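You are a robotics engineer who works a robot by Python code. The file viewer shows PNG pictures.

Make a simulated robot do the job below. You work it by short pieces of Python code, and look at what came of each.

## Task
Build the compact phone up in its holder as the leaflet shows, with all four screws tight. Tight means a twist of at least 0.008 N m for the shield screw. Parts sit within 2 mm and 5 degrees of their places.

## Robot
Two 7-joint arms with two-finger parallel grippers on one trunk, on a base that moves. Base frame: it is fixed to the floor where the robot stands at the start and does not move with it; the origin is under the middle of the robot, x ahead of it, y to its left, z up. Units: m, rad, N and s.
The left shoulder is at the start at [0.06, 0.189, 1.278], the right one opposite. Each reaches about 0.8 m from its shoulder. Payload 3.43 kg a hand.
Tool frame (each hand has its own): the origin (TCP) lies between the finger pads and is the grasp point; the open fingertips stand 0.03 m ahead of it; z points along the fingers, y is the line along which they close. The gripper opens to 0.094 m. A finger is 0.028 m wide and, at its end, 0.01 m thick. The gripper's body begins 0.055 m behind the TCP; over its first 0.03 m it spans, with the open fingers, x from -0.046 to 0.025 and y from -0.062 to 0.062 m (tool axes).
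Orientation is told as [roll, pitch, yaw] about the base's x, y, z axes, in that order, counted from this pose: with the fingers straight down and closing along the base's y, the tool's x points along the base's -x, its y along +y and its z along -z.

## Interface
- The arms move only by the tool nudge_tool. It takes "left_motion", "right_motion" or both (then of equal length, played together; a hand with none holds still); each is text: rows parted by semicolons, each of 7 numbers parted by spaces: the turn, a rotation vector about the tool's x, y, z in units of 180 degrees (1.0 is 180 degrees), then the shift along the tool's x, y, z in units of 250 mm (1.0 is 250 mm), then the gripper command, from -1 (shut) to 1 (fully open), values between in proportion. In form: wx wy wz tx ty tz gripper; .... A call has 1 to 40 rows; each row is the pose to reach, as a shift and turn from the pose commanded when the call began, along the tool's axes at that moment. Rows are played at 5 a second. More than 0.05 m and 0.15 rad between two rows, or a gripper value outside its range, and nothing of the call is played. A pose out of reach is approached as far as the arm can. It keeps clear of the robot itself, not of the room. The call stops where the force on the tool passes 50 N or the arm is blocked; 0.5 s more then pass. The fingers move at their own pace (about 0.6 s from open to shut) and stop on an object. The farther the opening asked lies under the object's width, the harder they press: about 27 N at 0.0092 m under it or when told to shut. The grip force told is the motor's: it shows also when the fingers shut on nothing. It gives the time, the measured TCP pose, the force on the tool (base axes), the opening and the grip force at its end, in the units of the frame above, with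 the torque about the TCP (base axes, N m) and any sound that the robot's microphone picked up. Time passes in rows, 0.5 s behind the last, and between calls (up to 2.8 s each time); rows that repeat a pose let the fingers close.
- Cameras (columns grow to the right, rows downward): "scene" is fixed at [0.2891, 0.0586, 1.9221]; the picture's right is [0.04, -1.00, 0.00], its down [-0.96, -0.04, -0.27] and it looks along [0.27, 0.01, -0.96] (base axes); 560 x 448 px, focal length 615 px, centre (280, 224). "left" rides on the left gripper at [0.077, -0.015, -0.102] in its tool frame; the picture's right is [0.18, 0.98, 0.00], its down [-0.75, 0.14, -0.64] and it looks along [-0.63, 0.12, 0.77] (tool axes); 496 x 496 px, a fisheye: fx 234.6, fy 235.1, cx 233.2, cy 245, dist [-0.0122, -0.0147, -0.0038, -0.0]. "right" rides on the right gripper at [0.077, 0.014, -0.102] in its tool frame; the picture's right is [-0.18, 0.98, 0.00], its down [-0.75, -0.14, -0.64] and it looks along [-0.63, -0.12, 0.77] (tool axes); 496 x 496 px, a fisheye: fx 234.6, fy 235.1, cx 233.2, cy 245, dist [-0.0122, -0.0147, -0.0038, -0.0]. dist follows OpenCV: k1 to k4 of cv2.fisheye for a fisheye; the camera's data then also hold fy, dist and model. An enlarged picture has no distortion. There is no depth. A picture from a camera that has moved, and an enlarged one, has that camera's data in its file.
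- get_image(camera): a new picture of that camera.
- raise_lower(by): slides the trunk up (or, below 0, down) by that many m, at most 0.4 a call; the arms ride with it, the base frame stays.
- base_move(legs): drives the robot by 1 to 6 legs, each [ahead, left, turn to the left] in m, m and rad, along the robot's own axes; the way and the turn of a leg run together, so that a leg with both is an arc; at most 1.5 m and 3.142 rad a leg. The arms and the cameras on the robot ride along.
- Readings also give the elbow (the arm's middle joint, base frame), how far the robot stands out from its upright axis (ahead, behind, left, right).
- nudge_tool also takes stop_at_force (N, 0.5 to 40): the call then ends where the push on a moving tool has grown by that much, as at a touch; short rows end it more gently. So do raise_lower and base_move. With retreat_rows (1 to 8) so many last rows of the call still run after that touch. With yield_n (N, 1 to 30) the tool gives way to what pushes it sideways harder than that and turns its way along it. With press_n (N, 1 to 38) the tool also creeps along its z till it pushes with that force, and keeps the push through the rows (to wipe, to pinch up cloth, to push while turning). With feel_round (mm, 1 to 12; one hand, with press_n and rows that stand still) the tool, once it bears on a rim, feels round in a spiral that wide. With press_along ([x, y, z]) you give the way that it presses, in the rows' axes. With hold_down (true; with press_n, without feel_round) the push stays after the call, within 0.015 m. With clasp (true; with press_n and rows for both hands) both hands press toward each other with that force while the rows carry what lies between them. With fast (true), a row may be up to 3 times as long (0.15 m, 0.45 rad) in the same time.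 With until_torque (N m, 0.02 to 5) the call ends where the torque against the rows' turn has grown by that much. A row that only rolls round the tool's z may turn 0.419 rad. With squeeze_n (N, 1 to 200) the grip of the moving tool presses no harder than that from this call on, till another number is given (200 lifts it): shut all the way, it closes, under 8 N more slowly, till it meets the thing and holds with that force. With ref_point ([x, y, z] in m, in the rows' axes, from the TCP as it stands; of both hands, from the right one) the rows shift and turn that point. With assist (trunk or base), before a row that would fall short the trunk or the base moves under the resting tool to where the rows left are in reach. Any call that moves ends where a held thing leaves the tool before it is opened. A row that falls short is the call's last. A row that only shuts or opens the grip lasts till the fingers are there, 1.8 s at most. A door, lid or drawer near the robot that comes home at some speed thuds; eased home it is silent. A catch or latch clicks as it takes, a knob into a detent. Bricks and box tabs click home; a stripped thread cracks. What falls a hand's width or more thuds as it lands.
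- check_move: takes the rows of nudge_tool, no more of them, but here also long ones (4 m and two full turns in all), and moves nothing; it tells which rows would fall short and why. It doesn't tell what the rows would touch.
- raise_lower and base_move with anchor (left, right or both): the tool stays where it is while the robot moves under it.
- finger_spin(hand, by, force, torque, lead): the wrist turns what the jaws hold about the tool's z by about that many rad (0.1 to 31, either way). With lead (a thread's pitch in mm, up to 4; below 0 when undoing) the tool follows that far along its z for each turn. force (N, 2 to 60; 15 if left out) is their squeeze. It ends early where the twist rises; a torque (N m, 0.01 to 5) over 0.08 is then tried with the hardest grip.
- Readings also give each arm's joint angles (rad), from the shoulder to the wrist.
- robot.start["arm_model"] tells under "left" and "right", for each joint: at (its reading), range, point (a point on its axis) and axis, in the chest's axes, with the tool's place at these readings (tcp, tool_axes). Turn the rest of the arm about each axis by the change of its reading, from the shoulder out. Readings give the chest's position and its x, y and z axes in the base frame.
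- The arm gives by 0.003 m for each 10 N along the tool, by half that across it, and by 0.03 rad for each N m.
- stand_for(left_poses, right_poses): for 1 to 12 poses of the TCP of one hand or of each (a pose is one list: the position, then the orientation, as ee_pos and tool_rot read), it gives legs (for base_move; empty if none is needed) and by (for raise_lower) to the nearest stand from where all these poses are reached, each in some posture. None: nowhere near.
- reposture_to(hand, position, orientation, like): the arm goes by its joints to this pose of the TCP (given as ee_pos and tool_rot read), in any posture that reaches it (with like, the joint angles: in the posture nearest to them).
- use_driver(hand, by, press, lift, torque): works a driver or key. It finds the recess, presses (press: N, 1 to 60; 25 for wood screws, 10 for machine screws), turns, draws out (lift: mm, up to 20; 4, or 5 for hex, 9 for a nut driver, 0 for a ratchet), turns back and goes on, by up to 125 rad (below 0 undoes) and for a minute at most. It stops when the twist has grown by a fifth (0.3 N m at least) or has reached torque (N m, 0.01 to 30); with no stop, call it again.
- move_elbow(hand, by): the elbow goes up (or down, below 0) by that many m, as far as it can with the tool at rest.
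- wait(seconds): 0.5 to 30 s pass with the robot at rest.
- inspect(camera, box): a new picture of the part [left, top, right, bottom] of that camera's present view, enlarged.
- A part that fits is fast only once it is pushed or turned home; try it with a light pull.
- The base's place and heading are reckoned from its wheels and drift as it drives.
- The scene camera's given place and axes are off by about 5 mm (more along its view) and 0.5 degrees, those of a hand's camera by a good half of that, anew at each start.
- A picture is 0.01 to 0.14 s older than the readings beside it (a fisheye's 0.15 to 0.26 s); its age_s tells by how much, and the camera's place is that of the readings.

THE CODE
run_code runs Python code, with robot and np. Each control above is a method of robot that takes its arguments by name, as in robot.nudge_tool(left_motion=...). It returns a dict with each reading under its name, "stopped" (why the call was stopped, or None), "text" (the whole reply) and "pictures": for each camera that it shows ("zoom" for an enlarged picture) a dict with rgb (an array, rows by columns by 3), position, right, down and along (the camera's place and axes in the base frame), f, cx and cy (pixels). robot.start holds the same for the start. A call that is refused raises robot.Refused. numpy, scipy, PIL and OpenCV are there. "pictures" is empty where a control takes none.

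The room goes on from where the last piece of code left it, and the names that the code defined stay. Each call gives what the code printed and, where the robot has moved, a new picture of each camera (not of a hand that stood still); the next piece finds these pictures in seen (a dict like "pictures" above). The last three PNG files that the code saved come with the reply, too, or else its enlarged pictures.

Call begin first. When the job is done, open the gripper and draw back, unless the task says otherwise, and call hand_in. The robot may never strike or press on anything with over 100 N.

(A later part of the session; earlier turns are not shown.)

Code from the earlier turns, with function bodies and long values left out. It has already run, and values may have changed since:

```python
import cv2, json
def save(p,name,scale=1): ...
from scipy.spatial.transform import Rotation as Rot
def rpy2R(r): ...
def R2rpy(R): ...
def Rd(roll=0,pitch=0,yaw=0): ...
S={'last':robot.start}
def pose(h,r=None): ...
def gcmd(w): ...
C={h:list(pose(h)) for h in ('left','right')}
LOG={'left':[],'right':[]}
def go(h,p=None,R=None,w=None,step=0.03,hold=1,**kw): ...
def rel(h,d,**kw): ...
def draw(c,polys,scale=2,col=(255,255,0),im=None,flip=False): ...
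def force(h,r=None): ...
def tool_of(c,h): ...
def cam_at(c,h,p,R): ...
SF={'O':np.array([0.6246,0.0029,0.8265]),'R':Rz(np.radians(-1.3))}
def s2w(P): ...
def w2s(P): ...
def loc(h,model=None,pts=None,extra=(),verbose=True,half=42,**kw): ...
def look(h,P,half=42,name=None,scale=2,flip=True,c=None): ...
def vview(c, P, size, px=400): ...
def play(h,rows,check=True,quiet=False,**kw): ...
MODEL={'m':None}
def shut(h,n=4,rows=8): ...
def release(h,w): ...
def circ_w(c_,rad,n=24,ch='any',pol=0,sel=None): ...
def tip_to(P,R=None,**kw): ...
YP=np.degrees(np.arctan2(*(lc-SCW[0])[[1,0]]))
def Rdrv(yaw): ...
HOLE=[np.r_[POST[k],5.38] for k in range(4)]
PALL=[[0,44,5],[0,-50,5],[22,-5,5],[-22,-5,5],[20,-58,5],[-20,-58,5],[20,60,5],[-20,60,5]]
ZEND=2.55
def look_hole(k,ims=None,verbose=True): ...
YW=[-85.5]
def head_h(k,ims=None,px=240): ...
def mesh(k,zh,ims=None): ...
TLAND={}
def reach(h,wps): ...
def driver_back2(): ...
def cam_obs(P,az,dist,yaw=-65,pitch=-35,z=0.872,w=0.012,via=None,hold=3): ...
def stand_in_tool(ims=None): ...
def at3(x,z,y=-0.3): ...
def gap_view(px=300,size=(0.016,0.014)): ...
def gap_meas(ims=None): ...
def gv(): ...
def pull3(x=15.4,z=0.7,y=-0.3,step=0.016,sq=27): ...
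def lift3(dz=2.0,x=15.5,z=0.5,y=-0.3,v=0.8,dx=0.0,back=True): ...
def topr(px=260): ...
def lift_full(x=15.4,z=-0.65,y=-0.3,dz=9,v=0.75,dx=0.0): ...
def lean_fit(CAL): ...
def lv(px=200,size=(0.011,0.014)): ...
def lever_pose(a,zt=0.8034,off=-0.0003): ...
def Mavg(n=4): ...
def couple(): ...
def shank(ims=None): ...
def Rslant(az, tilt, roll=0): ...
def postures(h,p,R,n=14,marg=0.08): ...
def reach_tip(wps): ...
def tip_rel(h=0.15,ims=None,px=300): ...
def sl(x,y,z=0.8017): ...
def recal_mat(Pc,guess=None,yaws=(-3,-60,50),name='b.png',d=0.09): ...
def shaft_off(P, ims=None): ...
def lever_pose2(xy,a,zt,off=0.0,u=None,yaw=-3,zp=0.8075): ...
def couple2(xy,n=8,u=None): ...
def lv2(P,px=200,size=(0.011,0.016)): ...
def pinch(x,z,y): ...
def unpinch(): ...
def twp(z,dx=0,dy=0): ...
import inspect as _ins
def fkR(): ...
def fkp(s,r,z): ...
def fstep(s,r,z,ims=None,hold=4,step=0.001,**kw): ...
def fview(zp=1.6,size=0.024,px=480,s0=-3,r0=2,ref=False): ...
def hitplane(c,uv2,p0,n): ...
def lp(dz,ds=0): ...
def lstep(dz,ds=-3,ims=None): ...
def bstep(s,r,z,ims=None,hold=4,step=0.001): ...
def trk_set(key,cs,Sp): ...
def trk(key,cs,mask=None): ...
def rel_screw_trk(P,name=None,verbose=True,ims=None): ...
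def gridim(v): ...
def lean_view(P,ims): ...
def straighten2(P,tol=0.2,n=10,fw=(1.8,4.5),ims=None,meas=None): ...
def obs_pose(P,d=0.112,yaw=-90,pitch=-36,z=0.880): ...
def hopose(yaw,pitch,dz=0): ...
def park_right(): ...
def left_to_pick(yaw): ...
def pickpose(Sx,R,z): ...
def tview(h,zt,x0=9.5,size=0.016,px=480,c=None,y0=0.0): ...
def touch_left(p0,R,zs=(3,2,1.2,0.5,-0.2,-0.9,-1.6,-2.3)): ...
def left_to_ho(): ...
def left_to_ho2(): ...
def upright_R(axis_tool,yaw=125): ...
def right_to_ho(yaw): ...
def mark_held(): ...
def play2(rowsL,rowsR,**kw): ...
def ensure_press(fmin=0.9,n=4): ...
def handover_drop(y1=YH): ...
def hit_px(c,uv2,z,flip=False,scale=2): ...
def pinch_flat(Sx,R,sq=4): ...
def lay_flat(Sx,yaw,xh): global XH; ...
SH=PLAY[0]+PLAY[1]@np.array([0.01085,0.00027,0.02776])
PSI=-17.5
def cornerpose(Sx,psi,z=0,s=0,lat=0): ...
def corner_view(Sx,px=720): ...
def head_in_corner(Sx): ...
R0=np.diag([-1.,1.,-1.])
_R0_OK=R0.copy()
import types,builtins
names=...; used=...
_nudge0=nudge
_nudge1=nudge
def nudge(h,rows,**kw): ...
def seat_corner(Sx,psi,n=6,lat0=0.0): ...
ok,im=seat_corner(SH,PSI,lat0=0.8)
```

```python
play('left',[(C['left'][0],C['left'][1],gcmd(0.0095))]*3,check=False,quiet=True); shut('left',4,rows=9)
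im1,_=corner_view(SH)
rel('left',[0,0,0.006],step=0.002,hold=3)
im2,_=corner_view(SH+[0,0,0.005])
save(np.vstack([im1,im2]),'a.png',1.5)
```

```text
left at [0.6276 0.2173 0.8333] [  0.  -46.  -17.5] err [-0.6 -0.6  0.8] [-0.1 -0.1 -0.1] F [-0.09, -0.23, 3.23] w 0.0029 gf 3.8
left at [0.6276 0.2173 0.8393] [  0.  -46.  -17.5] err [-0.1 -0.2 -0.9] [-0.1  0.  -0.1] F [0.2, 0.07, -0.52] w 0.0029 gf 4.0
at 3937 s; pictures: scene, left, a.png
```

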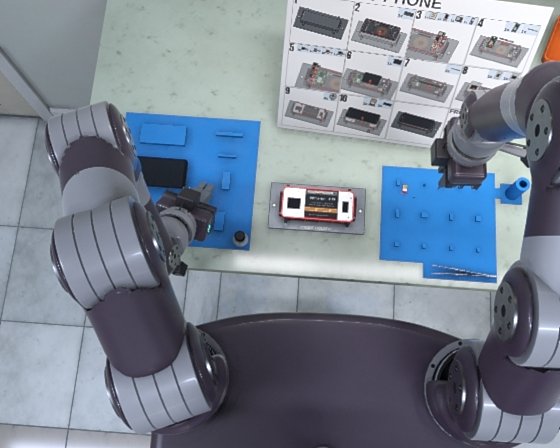

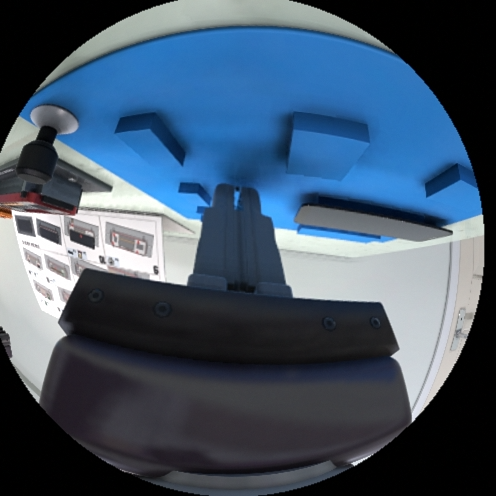

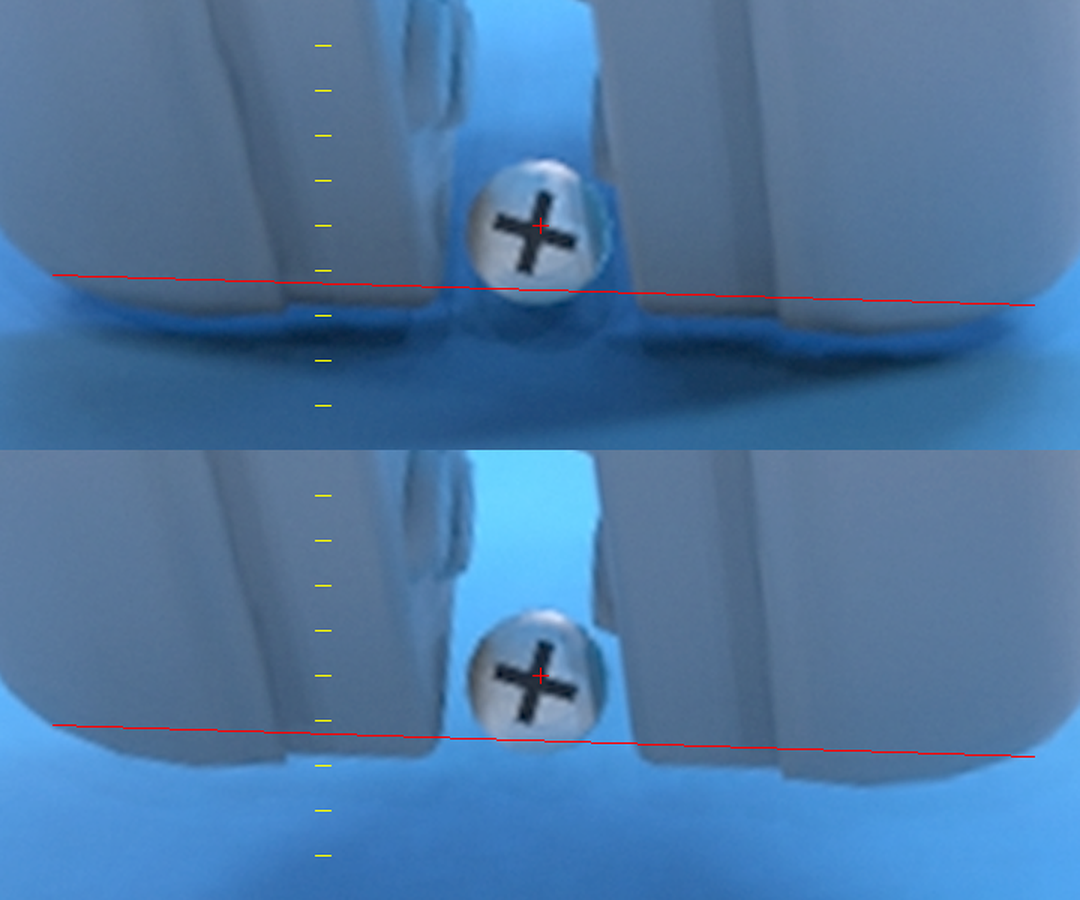

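```python
go('left',C['left'][0]+[0,0,0.04],hold=0,quiet=True,step=0.015)
go('left',np.array([0.62,0.20,0.89]),Rd(0,-25,-2),hold=0,quiet=True); print(S['last']['left_joint angles'])
RB=Rd(0,0,-2)
go('left',np.array([0.60,0.187,0.88]),RB,hold=0,quiet=True); print(S['last']['left_joint angles'])
SHT=np.array([0.0119,0,0.0277])
def blockpose(xs,z): # xs: world x of the screw head, z: mm of the fingertips over the block's top
    return np.array([xs,0.1855,0.8115+z*1e-3])-RB@np.array([SHT[0],0,0.02931])
go('left',blockpose(0.571,8),RB,hold=4,step=0.012); print(S['last']['left_joint angles'])
save(tview('left',29.31+8,x0=9,size=0.03),'a.png',2)
```

```text
[0.052, 0.604, 0.716, 2.03, -0.056, -0.642, -0.033]
[-0.007, 0.695, 0.527, 1.92, 0.052, 0.002, -0.077]
left at [0.5829 0.1851 0.8488] [ 0.  0. -2.] err [-0.7  1.  -0.2] [0.1 0.1 0.1] F [0.06, 0.06, -0.11] w 0.0029 gf 3.7
[-0.012, 0.766, 0.586, 1.89, 0.014, -0.101, -0.033]
at 3943 s; pictures: scene, left, a.png
```

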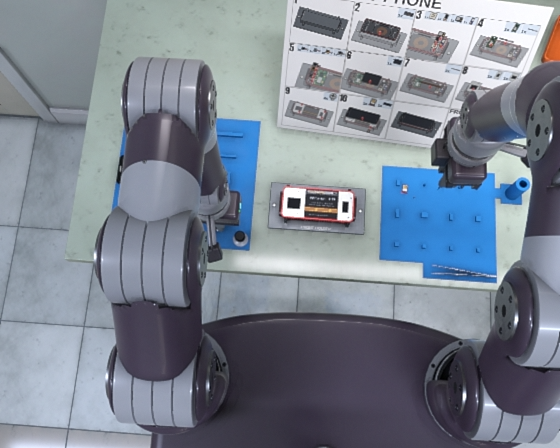

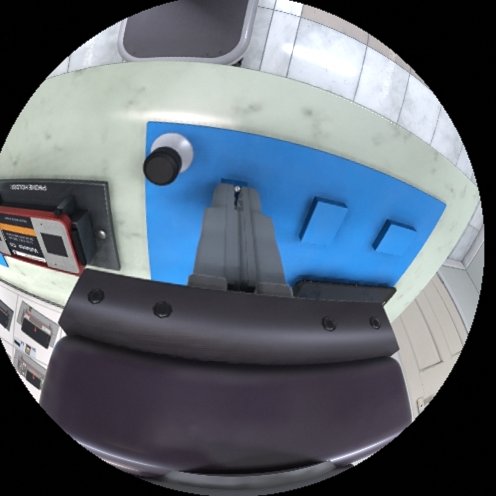

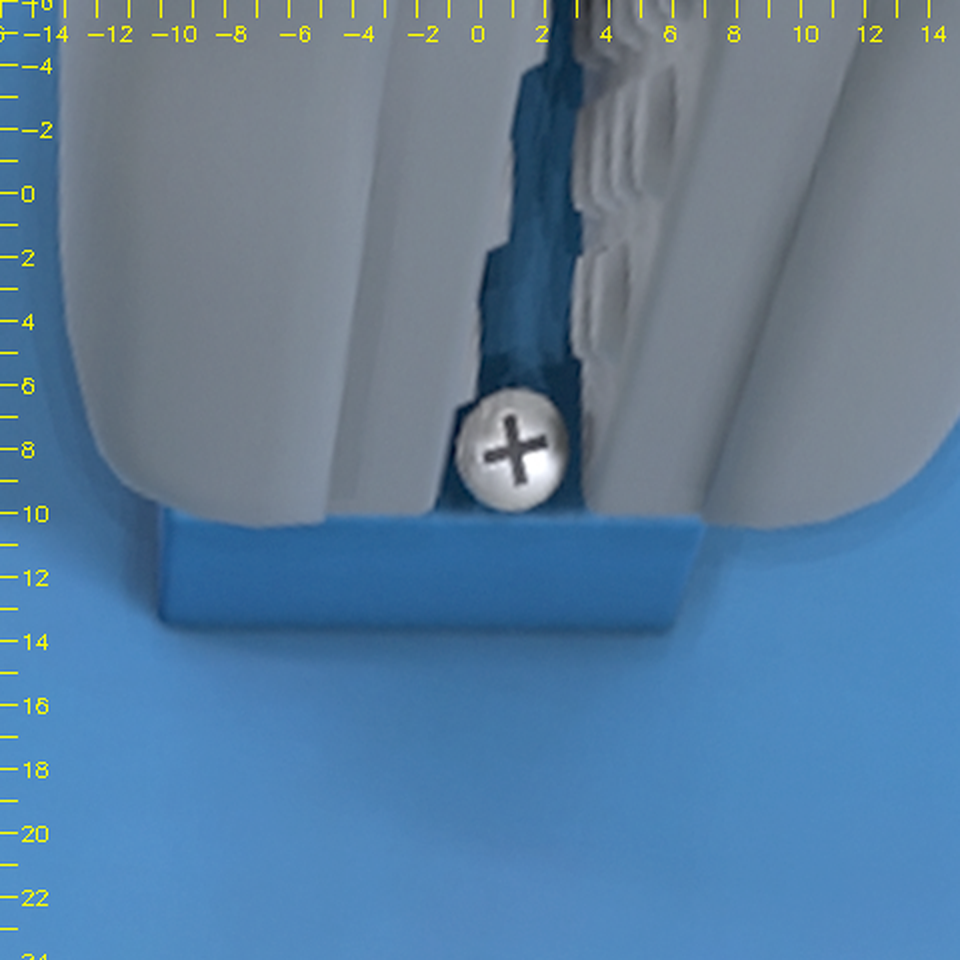

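```python
def blockpose(xs,z): return np.array([xs,0.1842,0.8115+z*1e-3])-RB@np.array([SHT[0],0,0.02931])
go('left',blockpose(0.5675,4),RB,hold=2,step=0.003,quiet=True)
zb=touch_left(blockpose(0.5675,0),RB,zs=(2.5,1.8,1.1,0.5,-0.1,-0.7,-1.3,-1.9)); print(zb)
save(tview('left',29.31,x0=11,size=0.012),'a.png',2)
```

```text
2.5 [-0.26 -0.23  0.26] [-0.02, 0.0, -0.03]
1.8 [ 0.02 -0.07  0.1 ] [0.06, 0.01, 0.02]
1.1 [-0.11 -0.18  0.15] [-0.01, -0.02, 0.01]
0.5 [0.08 0.34 0.95] [0.02, -0.01, -0.01]
0.8392857142857143
at 3948 s; pictures: scene, left, a.png
```

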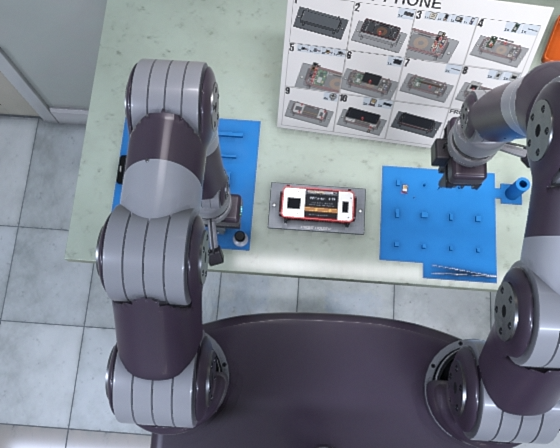

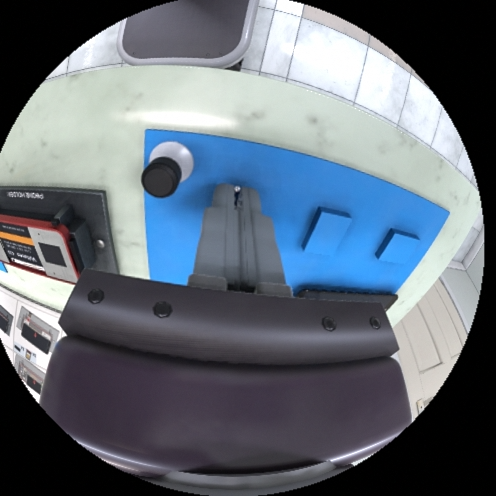

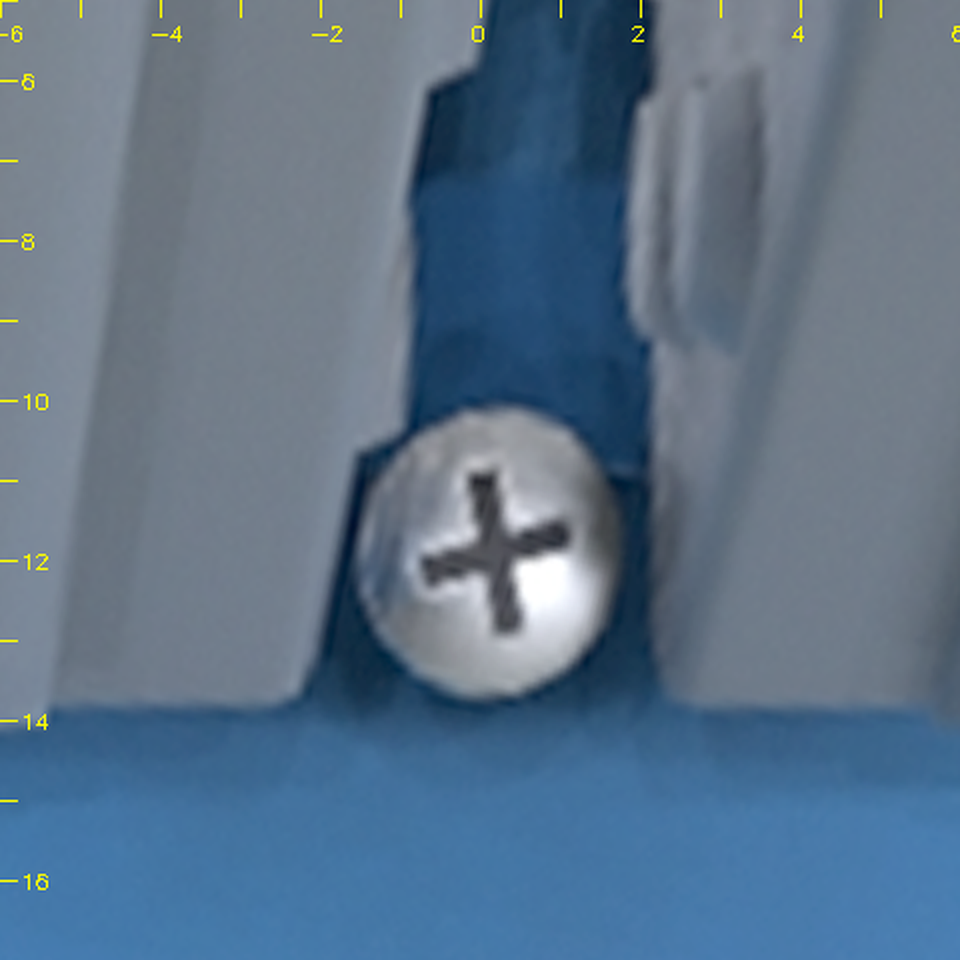

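```python
def sview(px=300,size=0.007,x0=12.4,zt=29.31):
    return tview('left',zt,x0=x0,size=size,px=px)
ims=[]; ZB=0.55
for xs in (0.5700,0.5707,0.5712):
    go('left',blockpose(xs,ZB),RB,hold=4,step=0.001,quiet=True); print(xs,force('left'),pose('left')[0]); ims.append(sview())
save(np.hstack(ims),'a.png',1.6)
```

```text
0.57 [ 0.02 -0.29  0.03] [0.5821 0.1839 0.8415]
0.5707 [-0.4   0.3   1.64] [0.5836 0.1833 0.8406]
0.5712 [0.02 0.   1.28] [0.5836 0.1833 0.8406]
at 3951 s; pictures: scene, left, a.png
```

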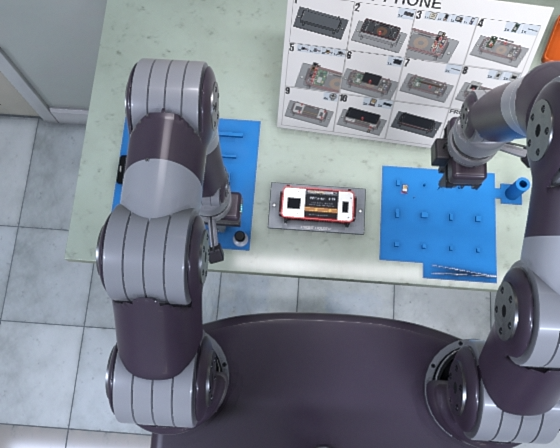

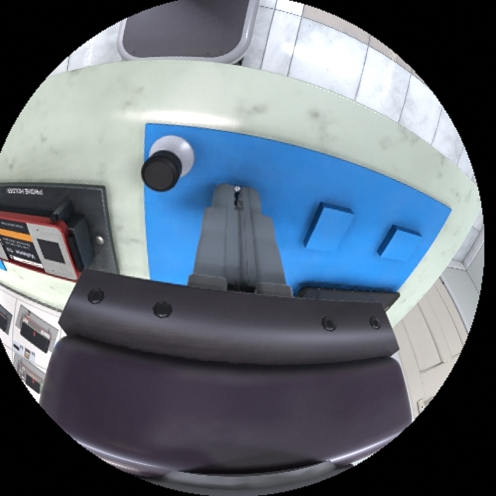

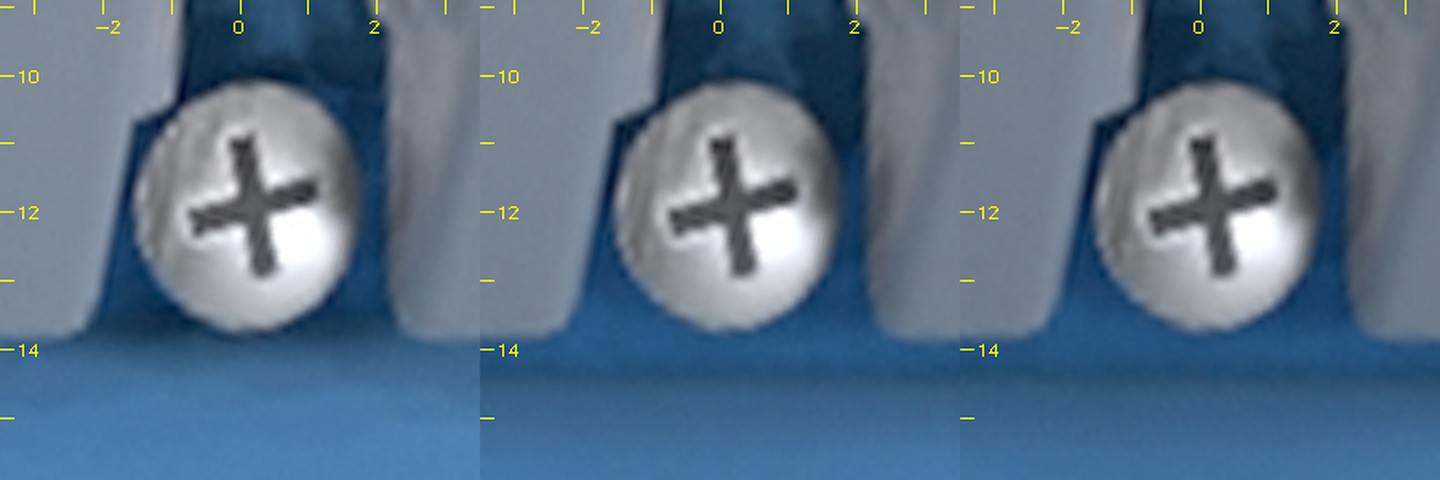

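```python
ims=[]
for xs in (0.5716,0.5720):
    go('left',blockpose(xs,ZB-0.1),RB,hold=4,step=0.001,quiet=True); print(xs,force('left'),pose('left')[0]); ims.append(sview(size=0.008,x0=13))
save(np.hstack(ims),'a.png',2)
```

```text
0.5716 [-0.8  -0.14  0.15] [0.5831 0.184  0.8404]
0.572 [-0.29  0.32 -0.11] [0.5832 0.184  0.8404]
at 3954 s; pictures: scene, a.png
```

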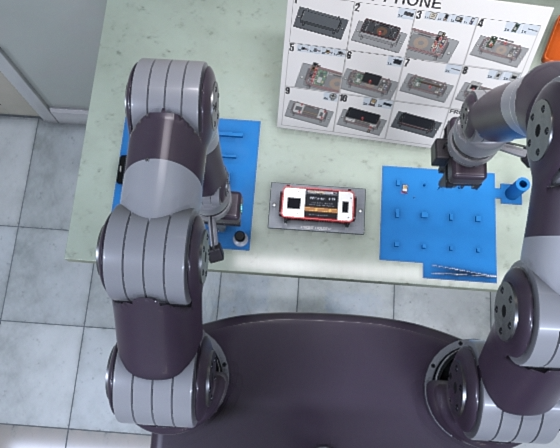

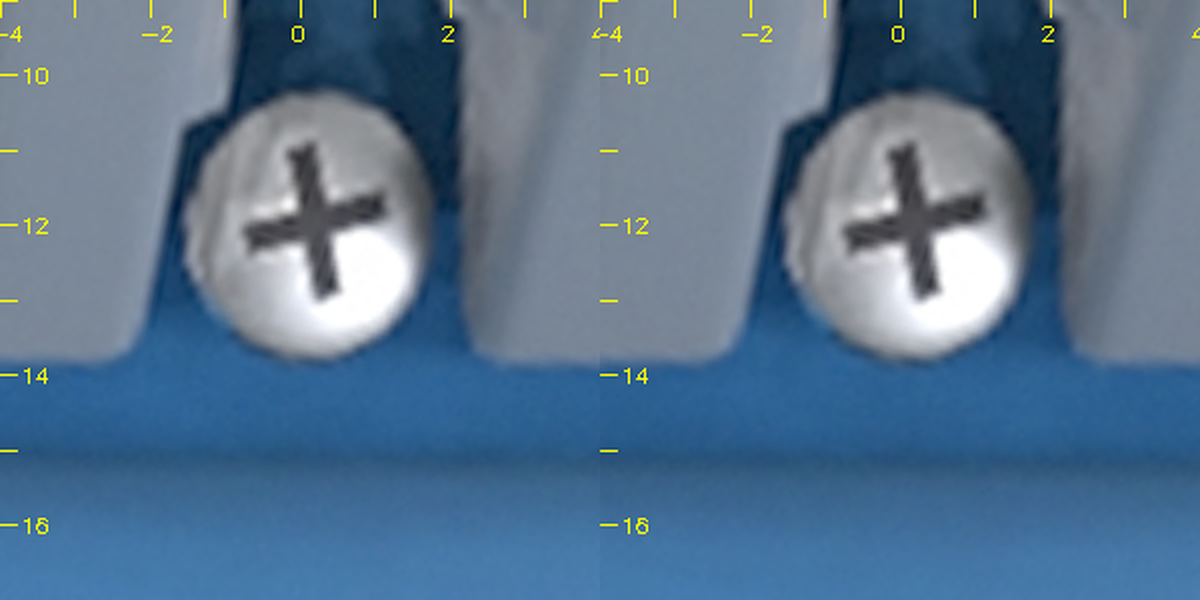

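```python
ims=[]
for xs in (0.5724,):
    go('left',blockpose(xs,ZB-0.25),RB,hold=4,step=0.001,quiet=True); print(xs,force('left'),pose('left')[0]); ims.append(sview(size=0.008,x0=13))
save(np.hstack(ims),'a.png',2)
```

```text
0.5724 [-1.17 -0.05  1.47] [0.5861 0.1827 0.8404]
at 3955 s; pictures: scene, a.png
```

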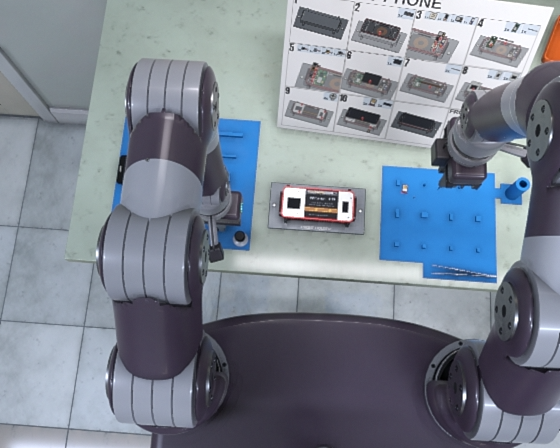

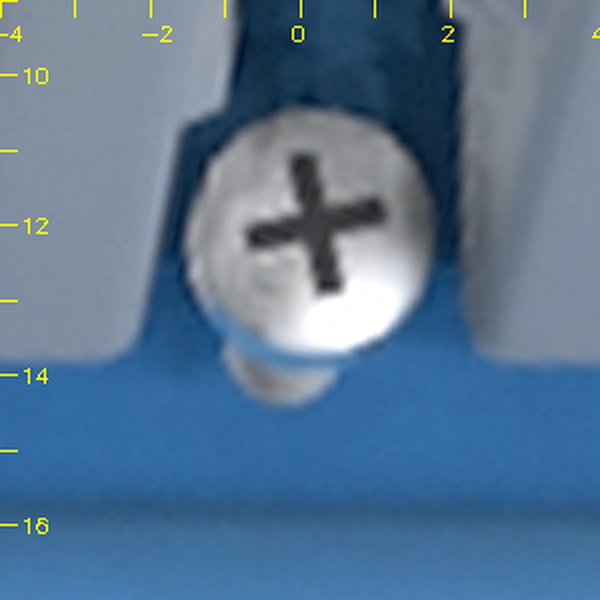

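```python
print(PALL)
go('left',blockpose(0.5700,ZB+0.3),RB,hold=1,step=0.001,quiet=True)
go('left',blockpose(0.5690,6),RB,hold=3,step=0.003,quiet=True); ims=[sview(size=0.008,x0=13)]
FT=np.array([13.12,-0.12,30.45])*1e-3
def holepose(k,yaw,z,off=(0,0,0)):
    R=SF['R']@Rd(0,0,yaw); return s2w(HOLE[k]+np.array(off)+[0,0,z])-R@FT,R
go('left',np.array([0.61,0.18,0.89]),RB,hold=0,quiet=True)
go('left',np.array([0.63,0.14,0.90]),Rd(0,0,-90),hold=0,quiet=True); print(S['last']['left_joint angles'])
print(reach('left',[(np.array([0.63,0.10,0.90]),Rd(0,0,-150)),holepose(0,-176,20),holepose(0,-176,0)]))
save(np.hstack(ims),'a.png',2)
```

```text
[[0, 44, 5], [0, -50, 5], [22, -5, 5], [-22, -5, 5], [20, -58, 5], [-20, -58, 5], [20, 60, 5], [-20, 60, 5]]
[-0.148, 0.724, 0.393, 1.899, -0.019, 0.127, -1.405]
every row is in reach
at 3961 s; pictures: scene, left, a.png
```

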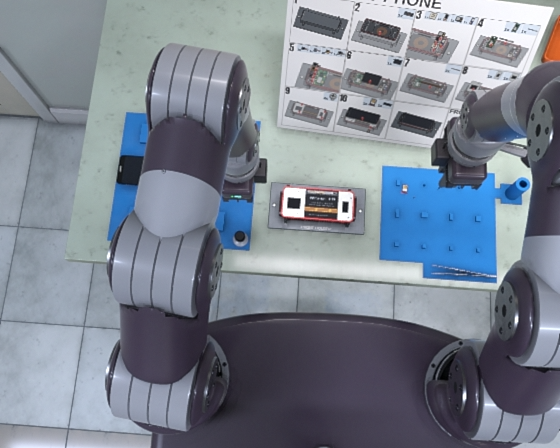

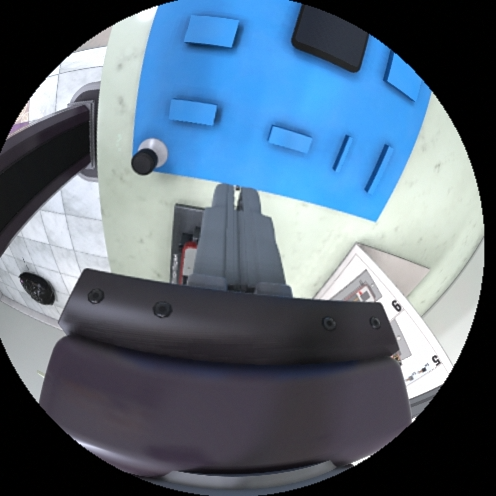

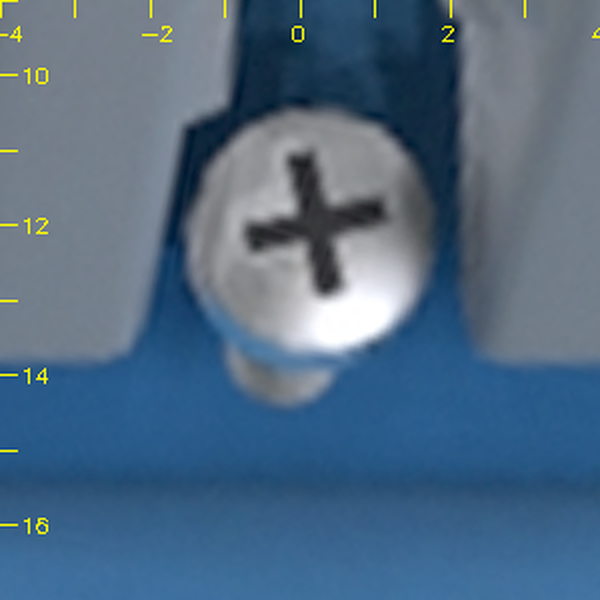

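```python
def foot_shell(k,ims=None):
    H=s2w(HOLE[k]); cs=loc('left',MODEL['m'],pts=PALL,extra=[H],verbose=False); p,R=tool_of(cs[-1],'left'); F_=p+R@FT; e=w2s(F_)-HOLE[k]
    if ims is not None:
        z=cam_at(look('left',H,24,c=cs[-1] if False else None),'left',p,R)
        v=vview(z,(H+F_)/2,(0.008,0.008),360); ims.append(np.array(draw(v,[[F_],circ_w(H,0.95e-3,32)[0]],1,(255,0,0))))
    return e,np.degrees(Rot.from_matrix(SF['R'].T@R@Rd(0,0,YP[0]).T).as_rotvec())
YP=[-176]
go('left',np.array([0.63,0.10,0.90]),Rd(0,0,-150),hold=0,quiet=True)
go('left',*holepose(0,YP[0],22),hold=0,quiet=True)
go('left',*holepose(0,YP[0],6),hold=4,step=0.008); print(S['last']['left_joint angles'])
ims=[]; print(foot_shell(0,ims)); save(np.hstack(ims),'a.png',2)
```

```text
left at [0.6337 0.0386 0.8682] [   0.     0.  -177.6] err [ 0.6 -0.4 -0.8] [ 0.1  0.1 -0.1] F [0.2, -0.13, -0.34] w 0.0029 gf 3.9
[-0.424, 0.873, 0.358, 1.737, 0.002, 0.173, -2.677]
(array([-0.6661,  0.0609,  5.2088]), array([0.026 , 0.124 , 0.0484]))
at 3967 s; pictures: scene, left, a.png
```

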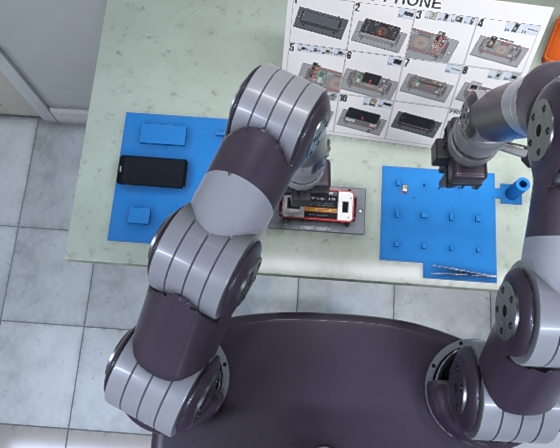

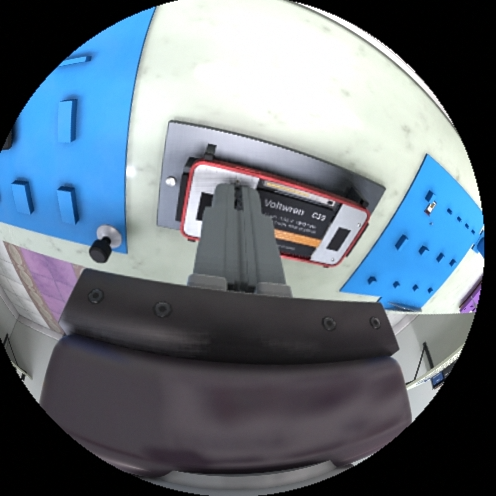

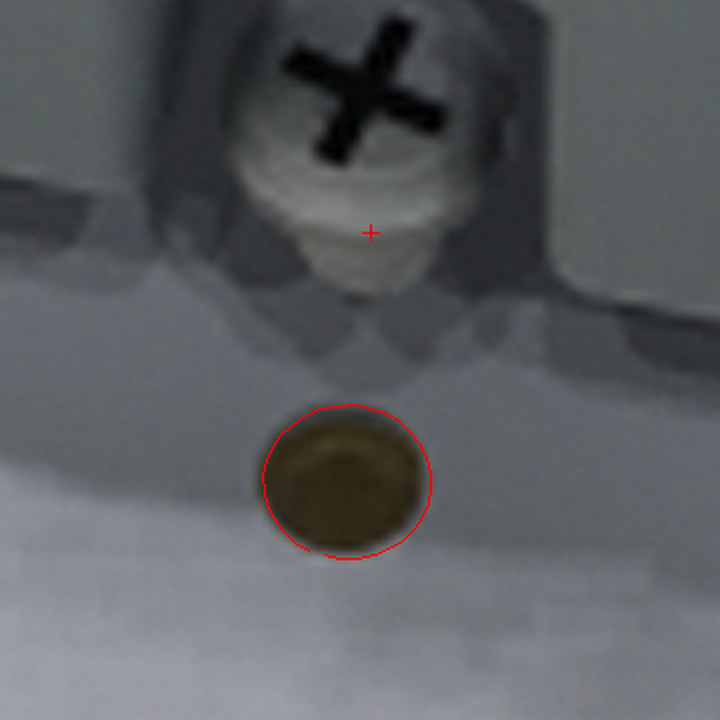

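```python
def hover_hole(k,off0,n=12,tol=0.2,zh=1.0,ims=None):
    got=[np.array(off0,float)]
    for j in range(n):
        off=np.mean(got[-6:],0); ph,Rh_=holepose(k,YP[0],zh,off)
        rows=[(ph+[0,0,dz*1e-3],Rh_,-1.0) for dz in (1.8,1.8,1.0,0.4,0,0,0,0,0)]
        play('left',rows,quiet=True,check=(j==0)); im_=[]; e,_=foot_shell(k,im_); print(j,e.round(2),force('left'))
        got.append(off-(e-[0,0,zh]))
        if j==0: got=got[1:]
        if np.linalg.norm(e[:2])<tol and 0.2<e[2]<1.4: 
            if ims is not None: ims+=im_
            return True,e,np.mean(got[-6:],0)
    if ims is not None: ims+=im_
    return False,e,np.mean(got[-6:],0)
def dip(k,e,depth=0.6,ims=None):
    p_=C['left'][0].copy(); R_=C['left'][1]; dz=e[2]+depth; n=max(2,int(np.ceil(dz/0.45)))
    rows=[(p_-[0,0,dz*1e-3*i/n],R_,-1.0) for i in range(1,n+1)]
    play('left',rows+[rows[-1]]*4,quiet=True,check=False); e2,_=foot_shell(k,ims); print('dip',e2.round(2),force('left')); return e2
ims=[]
ok,e,OFFH=hover_hole(0,[0.66,-0.06,0.8],ims=ims); print(ok,OFFH)
if ok: e2=dip(0,e,ims=ims)
ims.append(sview(px=360,size=0.008,x0=13))
save(np.hstack(ims),'a.png',1.4)
```

```text
0 [-0.08 -0.29  0.82] [ 0.11  0.15 -0.08]
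1 [-0.56  0.1   1.32] [0.37 0.04 0.  ]
2 [0.05 0.59 1.06] [-0.05 -0.07  0.39]
3 [ 0.47 -0.2   0.76] [ 0.32 -0.28 -0.05]
4 [-0.03  0.38  0.98] [ 0.12 -0.05 -0.04]
5 [ 0.15 -0.36  0.91] [-0.21  0.3  -0.22]
6 [-0.37  0.27  1.2 ] [ 0.21 -0.23 -0.02]
7 [-0.11  0.38  1.31] [-0.01  0.2  -0.34]
8 [0.3  0.42 1.16] [ 0.09 -0.11 -0.1 ]
9 [ 0.05 -0.1   1.82] [ 0.08 -0.25  0.1 ]
10 [-0.1  -0.62  0.93] [ 0.34 -0.05  0.12]
11 [0.21 0.28 0.78] [-0.02 -0.31  0.25]
False [ 0.9029 -0.2181  0.545 ]
at 3990 s; pictures: scene, left, a.png
```

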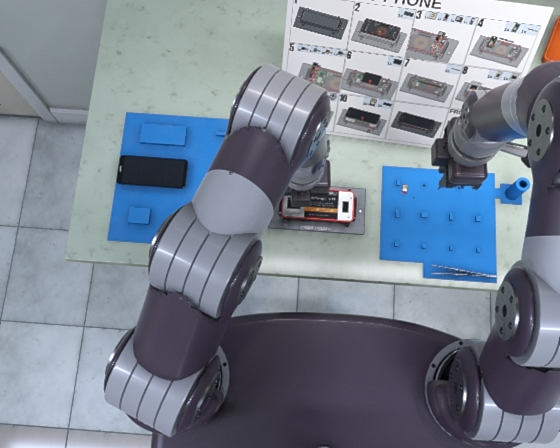

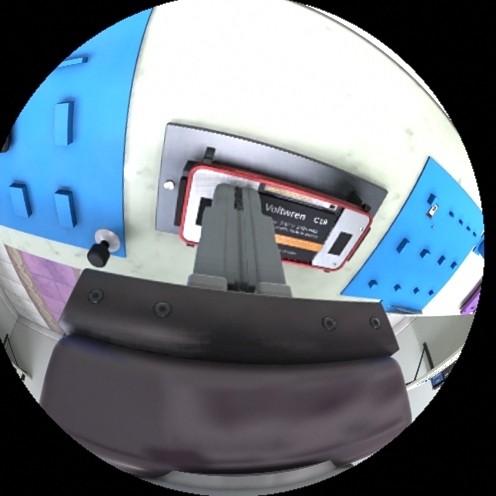

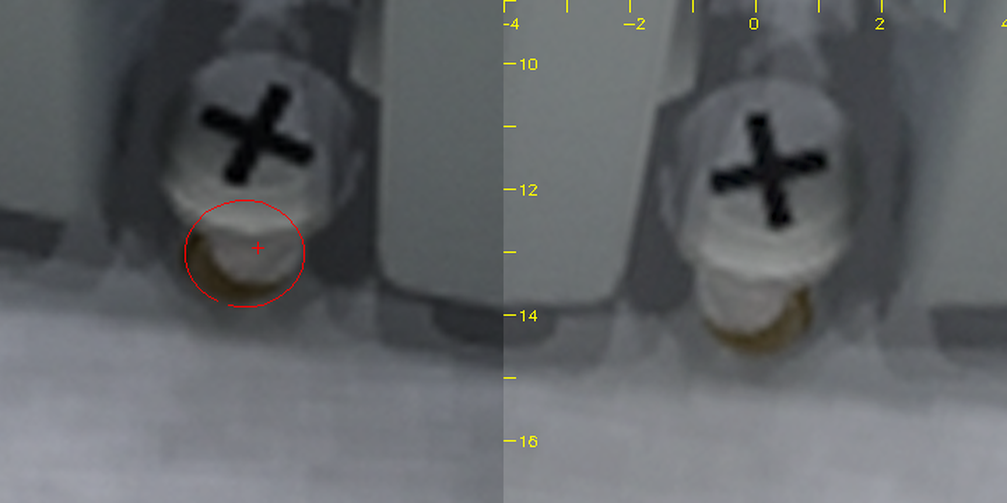

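```python
FT=np.array([13.02,-0.10,30.45])*1e-3
def hover_hole(k,off0,n=16,tol=0.24,zh=1.35,ims=None,w0=4):
    got=[np.array(off0,float)]*w0
    for j in range(n):
        off=np.mean(got[-12:],0); ph,Rh_=holepose(k,YP[0],zh,off)
        rows=[(ph+[0,0,dz*1e-3],Rh_,-1.0) for dz in (1.5,1.5,0.9,0.4,0,0,0,0)]
        play('left',rows,quiet=True,check=(j==0)); im_=[]; e,_=foot_shell(k,im_); print(j,e.round(2),force('left'))
        got.append(off-(e-[0,0,zh]))
        if np.linalg.norm(e[:2])<tol and 0.2<e[2]<1.8: 
            if ims is not None: ims+=im_
            return True,e,np.mean(got[-12:],0)
    if ims is not None: ims+=im_
    return False,e,np.mean(got[-12:],0)
ims=[]
ok,e,OFFH=hover_hole(0,[0.85,-0.2,0.6],ims=ims); print(ok,OFFH)
if ok: e2=dip(0,e,depth=0.5,ims=ims)
ims.append(sview(px=360,size=0.008,x0=13))
save(np.hstack(ims),'a.png',1.4)
```

```text
0 [-0.25  0.02  1.74] [-0.13 -0.3  -0.21]
1 [0.4  0.4  1.16] [ 0.1   0.11 -0.21]
2 [-0.   -0.19  0.8 ] [-0.12  0.06 -0.06]
True [ 0.8337 -0.2447  0.6309]
dip [-0.13  0.28 -0.02] [ 0.14 -0.24  0.13]
at 3996 s; pictures: scene, a.png
```

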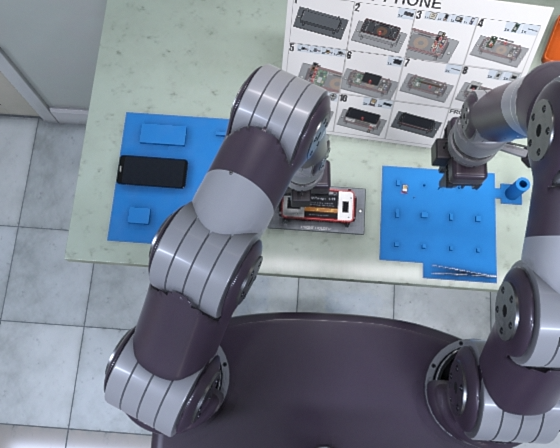

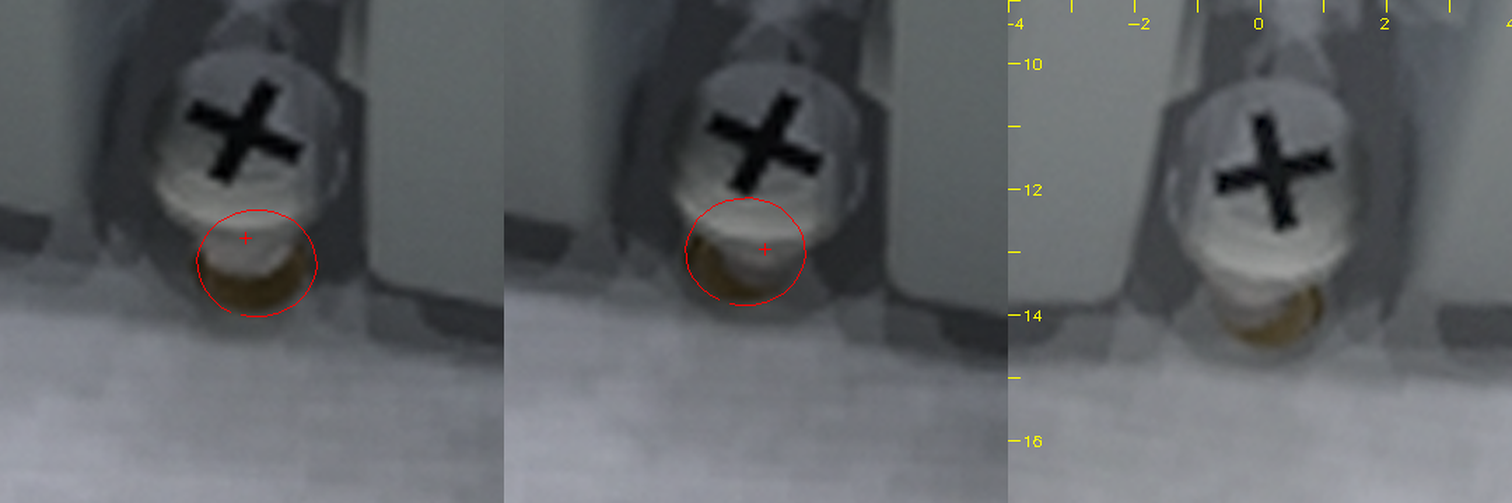

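```python
def dip2(k,e,dz,ims,gain=0.7):
    p_=C['left'][0]-SF['R']@np.r_[gain*e[:2],dz]*1e-3
    play('left',[(p_,C['left'][1],-1.0)]*6,quiet=True,check=False); e2,_=foot_shell(k,ims); print('dip',e2.round(2),force('left'),S['last']['left_gripper_width']); return e2
ims=[]
e2=dip2(0,e2,0.45,ims)
ims.append(sview(px=360,size=0.008,x0=13))
save(np.hstack(ims),'a.png',1.8)
```

```text
dip [ 0.19  0.07 -1.08] [-0.13  0.05 -0.44] 0.0029
at 3998 s; pictures: scene, a.png
```

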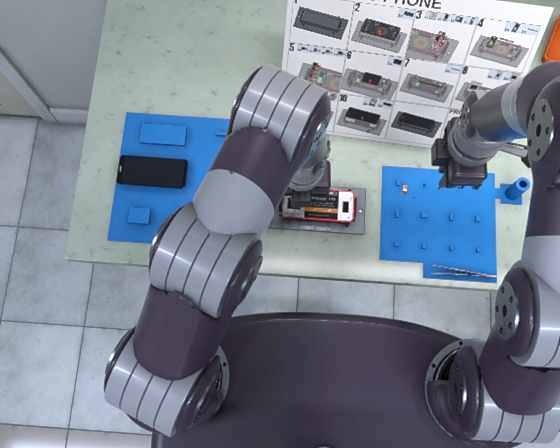

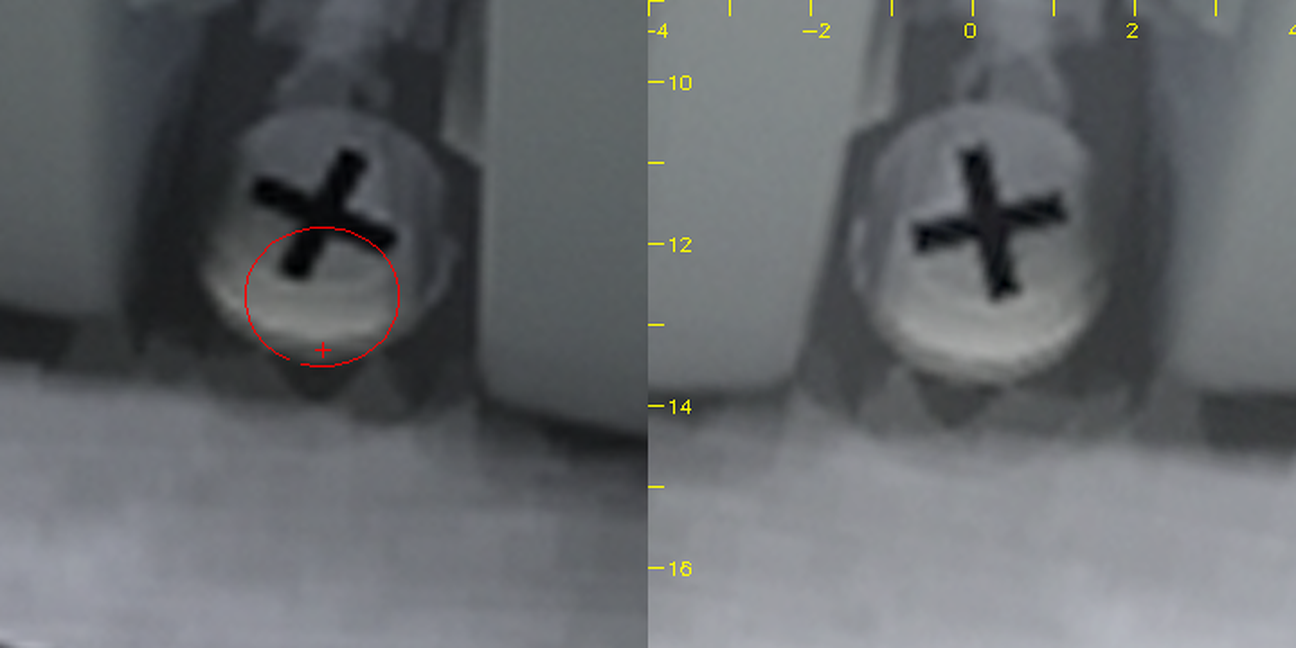

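```python
release('left',0.011)
ims=[]; foot_shell(0,ims)
rel('left',[0,0,0.012],step=0.003,hold=2,quiet=True)
H0=s2w(HOLE[0]); cs=loc('left',MODEL['m'],pts=PALL,extra=[H0],verbose=False)
v=vview(cs[-1:],H0+[0,0,0.001],(0.008,0.008),360); ims.append(np.array(draw(v,[[H0],[H0+[0,0,0.0022]]],1,(255,0,0))))
save(np.hstack(ims),'a.png',1.8)
```

```text
left at [0.6347 0.0382 0.8624] [   0.     0.  -177.6] err [-0.7 -0.2 -0.9] [ 0.2  0.2 -0.1] F [-0.22, 0.06, -0.32] w 0.0109 gf 0.1
at 4000 s; pictures: scene, left, a.png
```

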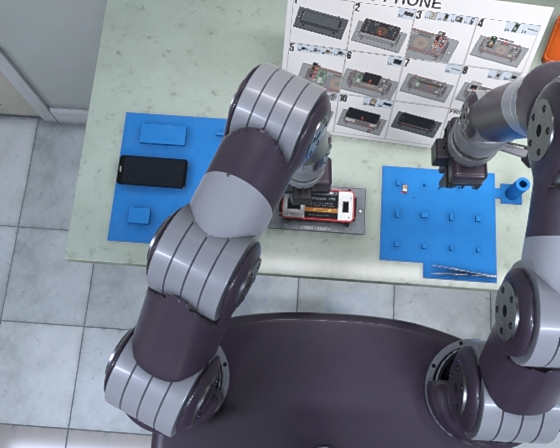

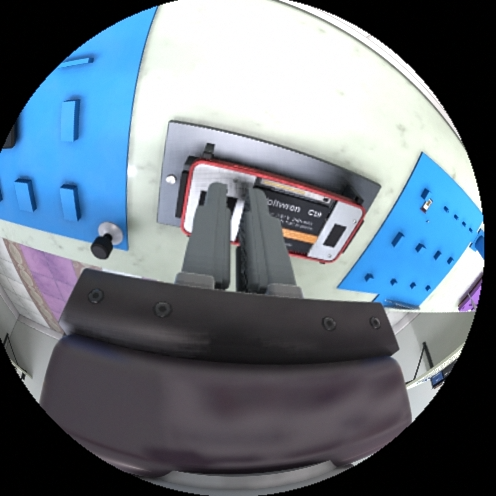

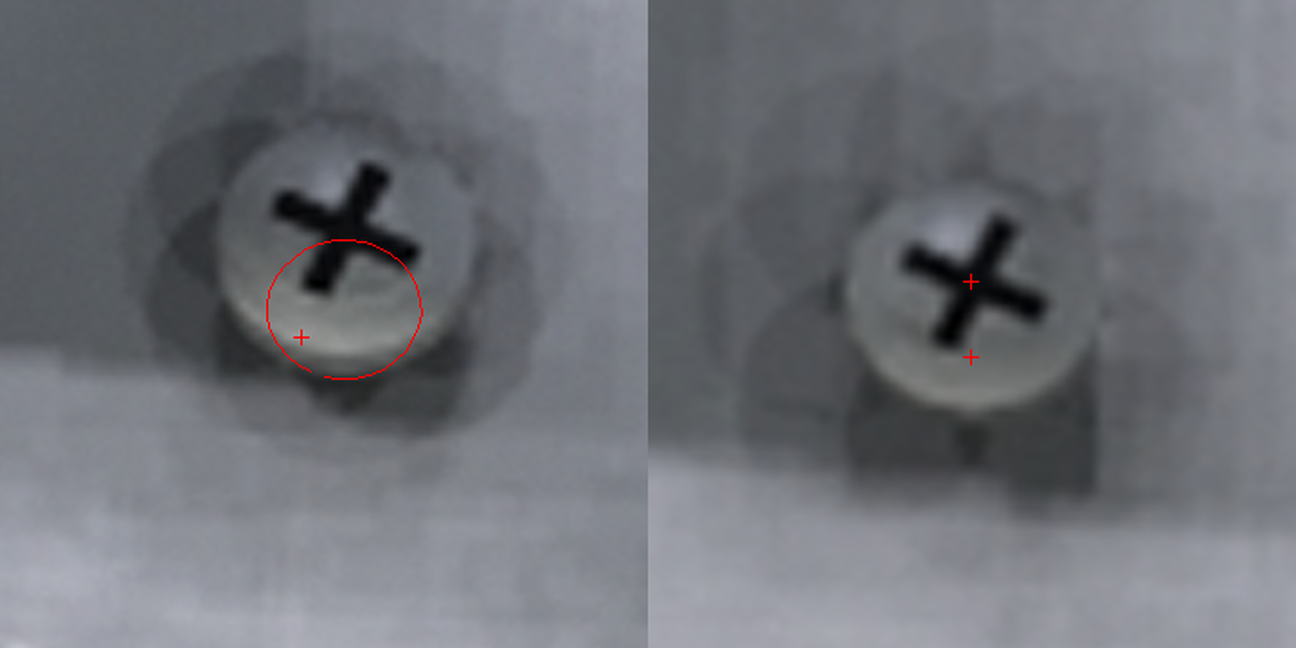

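```python
go('left',np.array([0.635,0.06,0.91]),hold=0,quiet=True)
go('left',np.array([0.64,0.15,0.92]),Rd(0,0,-90),w=0.08,hold=0,quiet=True)
pO,RO=obs_pose(H0,yaw=-88,pitch=-34,z=0.884); print(reach('left',[(pO+[0,0,0.02],RO),(pO,RO)]))
go('left',pO+[0,0,0.02],RO,hold=0,quiet=True); go('left',pO,RO,hold=1); print(S['last']['left_joint angles'])
T0=TLAND[0]-[0,0,ZEND*1e-3]
tip_to(np.array([0.645,-0.05,0.875]),Rdrv(120),hold=0,quiet=True); YW[0]=120
tip_to(T0+[0,0,0.02],Rdrv(150),hold=0,quiet=True); YW[0]=150
tip_to(T0+[0,0,0.008],hold=4,step=0.005)
ims=[]; lag,e=mesh(0,2.1,ims); print(lag,e); look_hole(0,ims[1:] if False else None)
hv=head_h(0); save(np.hstack([cv2.resize(ims[0],(240,240)),hv['rgb']]),'a.png',2)
```

```text
every row is in reach
left at [0.6569 0.1517 0.884 ] [  0. -34. -88.] err [-0.2 -0.  -1. ] [-0.   0.1 -0.1] F [0.1, 0.4, 0.3] w 0.0799 gf 0.1
[0.218, 0.691, 0.82, 1.398, 1.086, 0.672, -2.77]
right at [0.6467 0.0392 0.9331] [ -0.    1.2 150. ] err [-0.9  0.8  0.4] [-0.3 -0.3  0.1] F [-0.15, 0.06, -0.46] w 0.0125 gf 23.6
20.3 [-0.79  0.3   8.08]
tip-hole [-0.91  0.38  7.74] right only [-0.78  0.29  8.08] F [-0.15  0.06 -0.46]
at 4013 s; pictures: scene, right, left, a.png
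```

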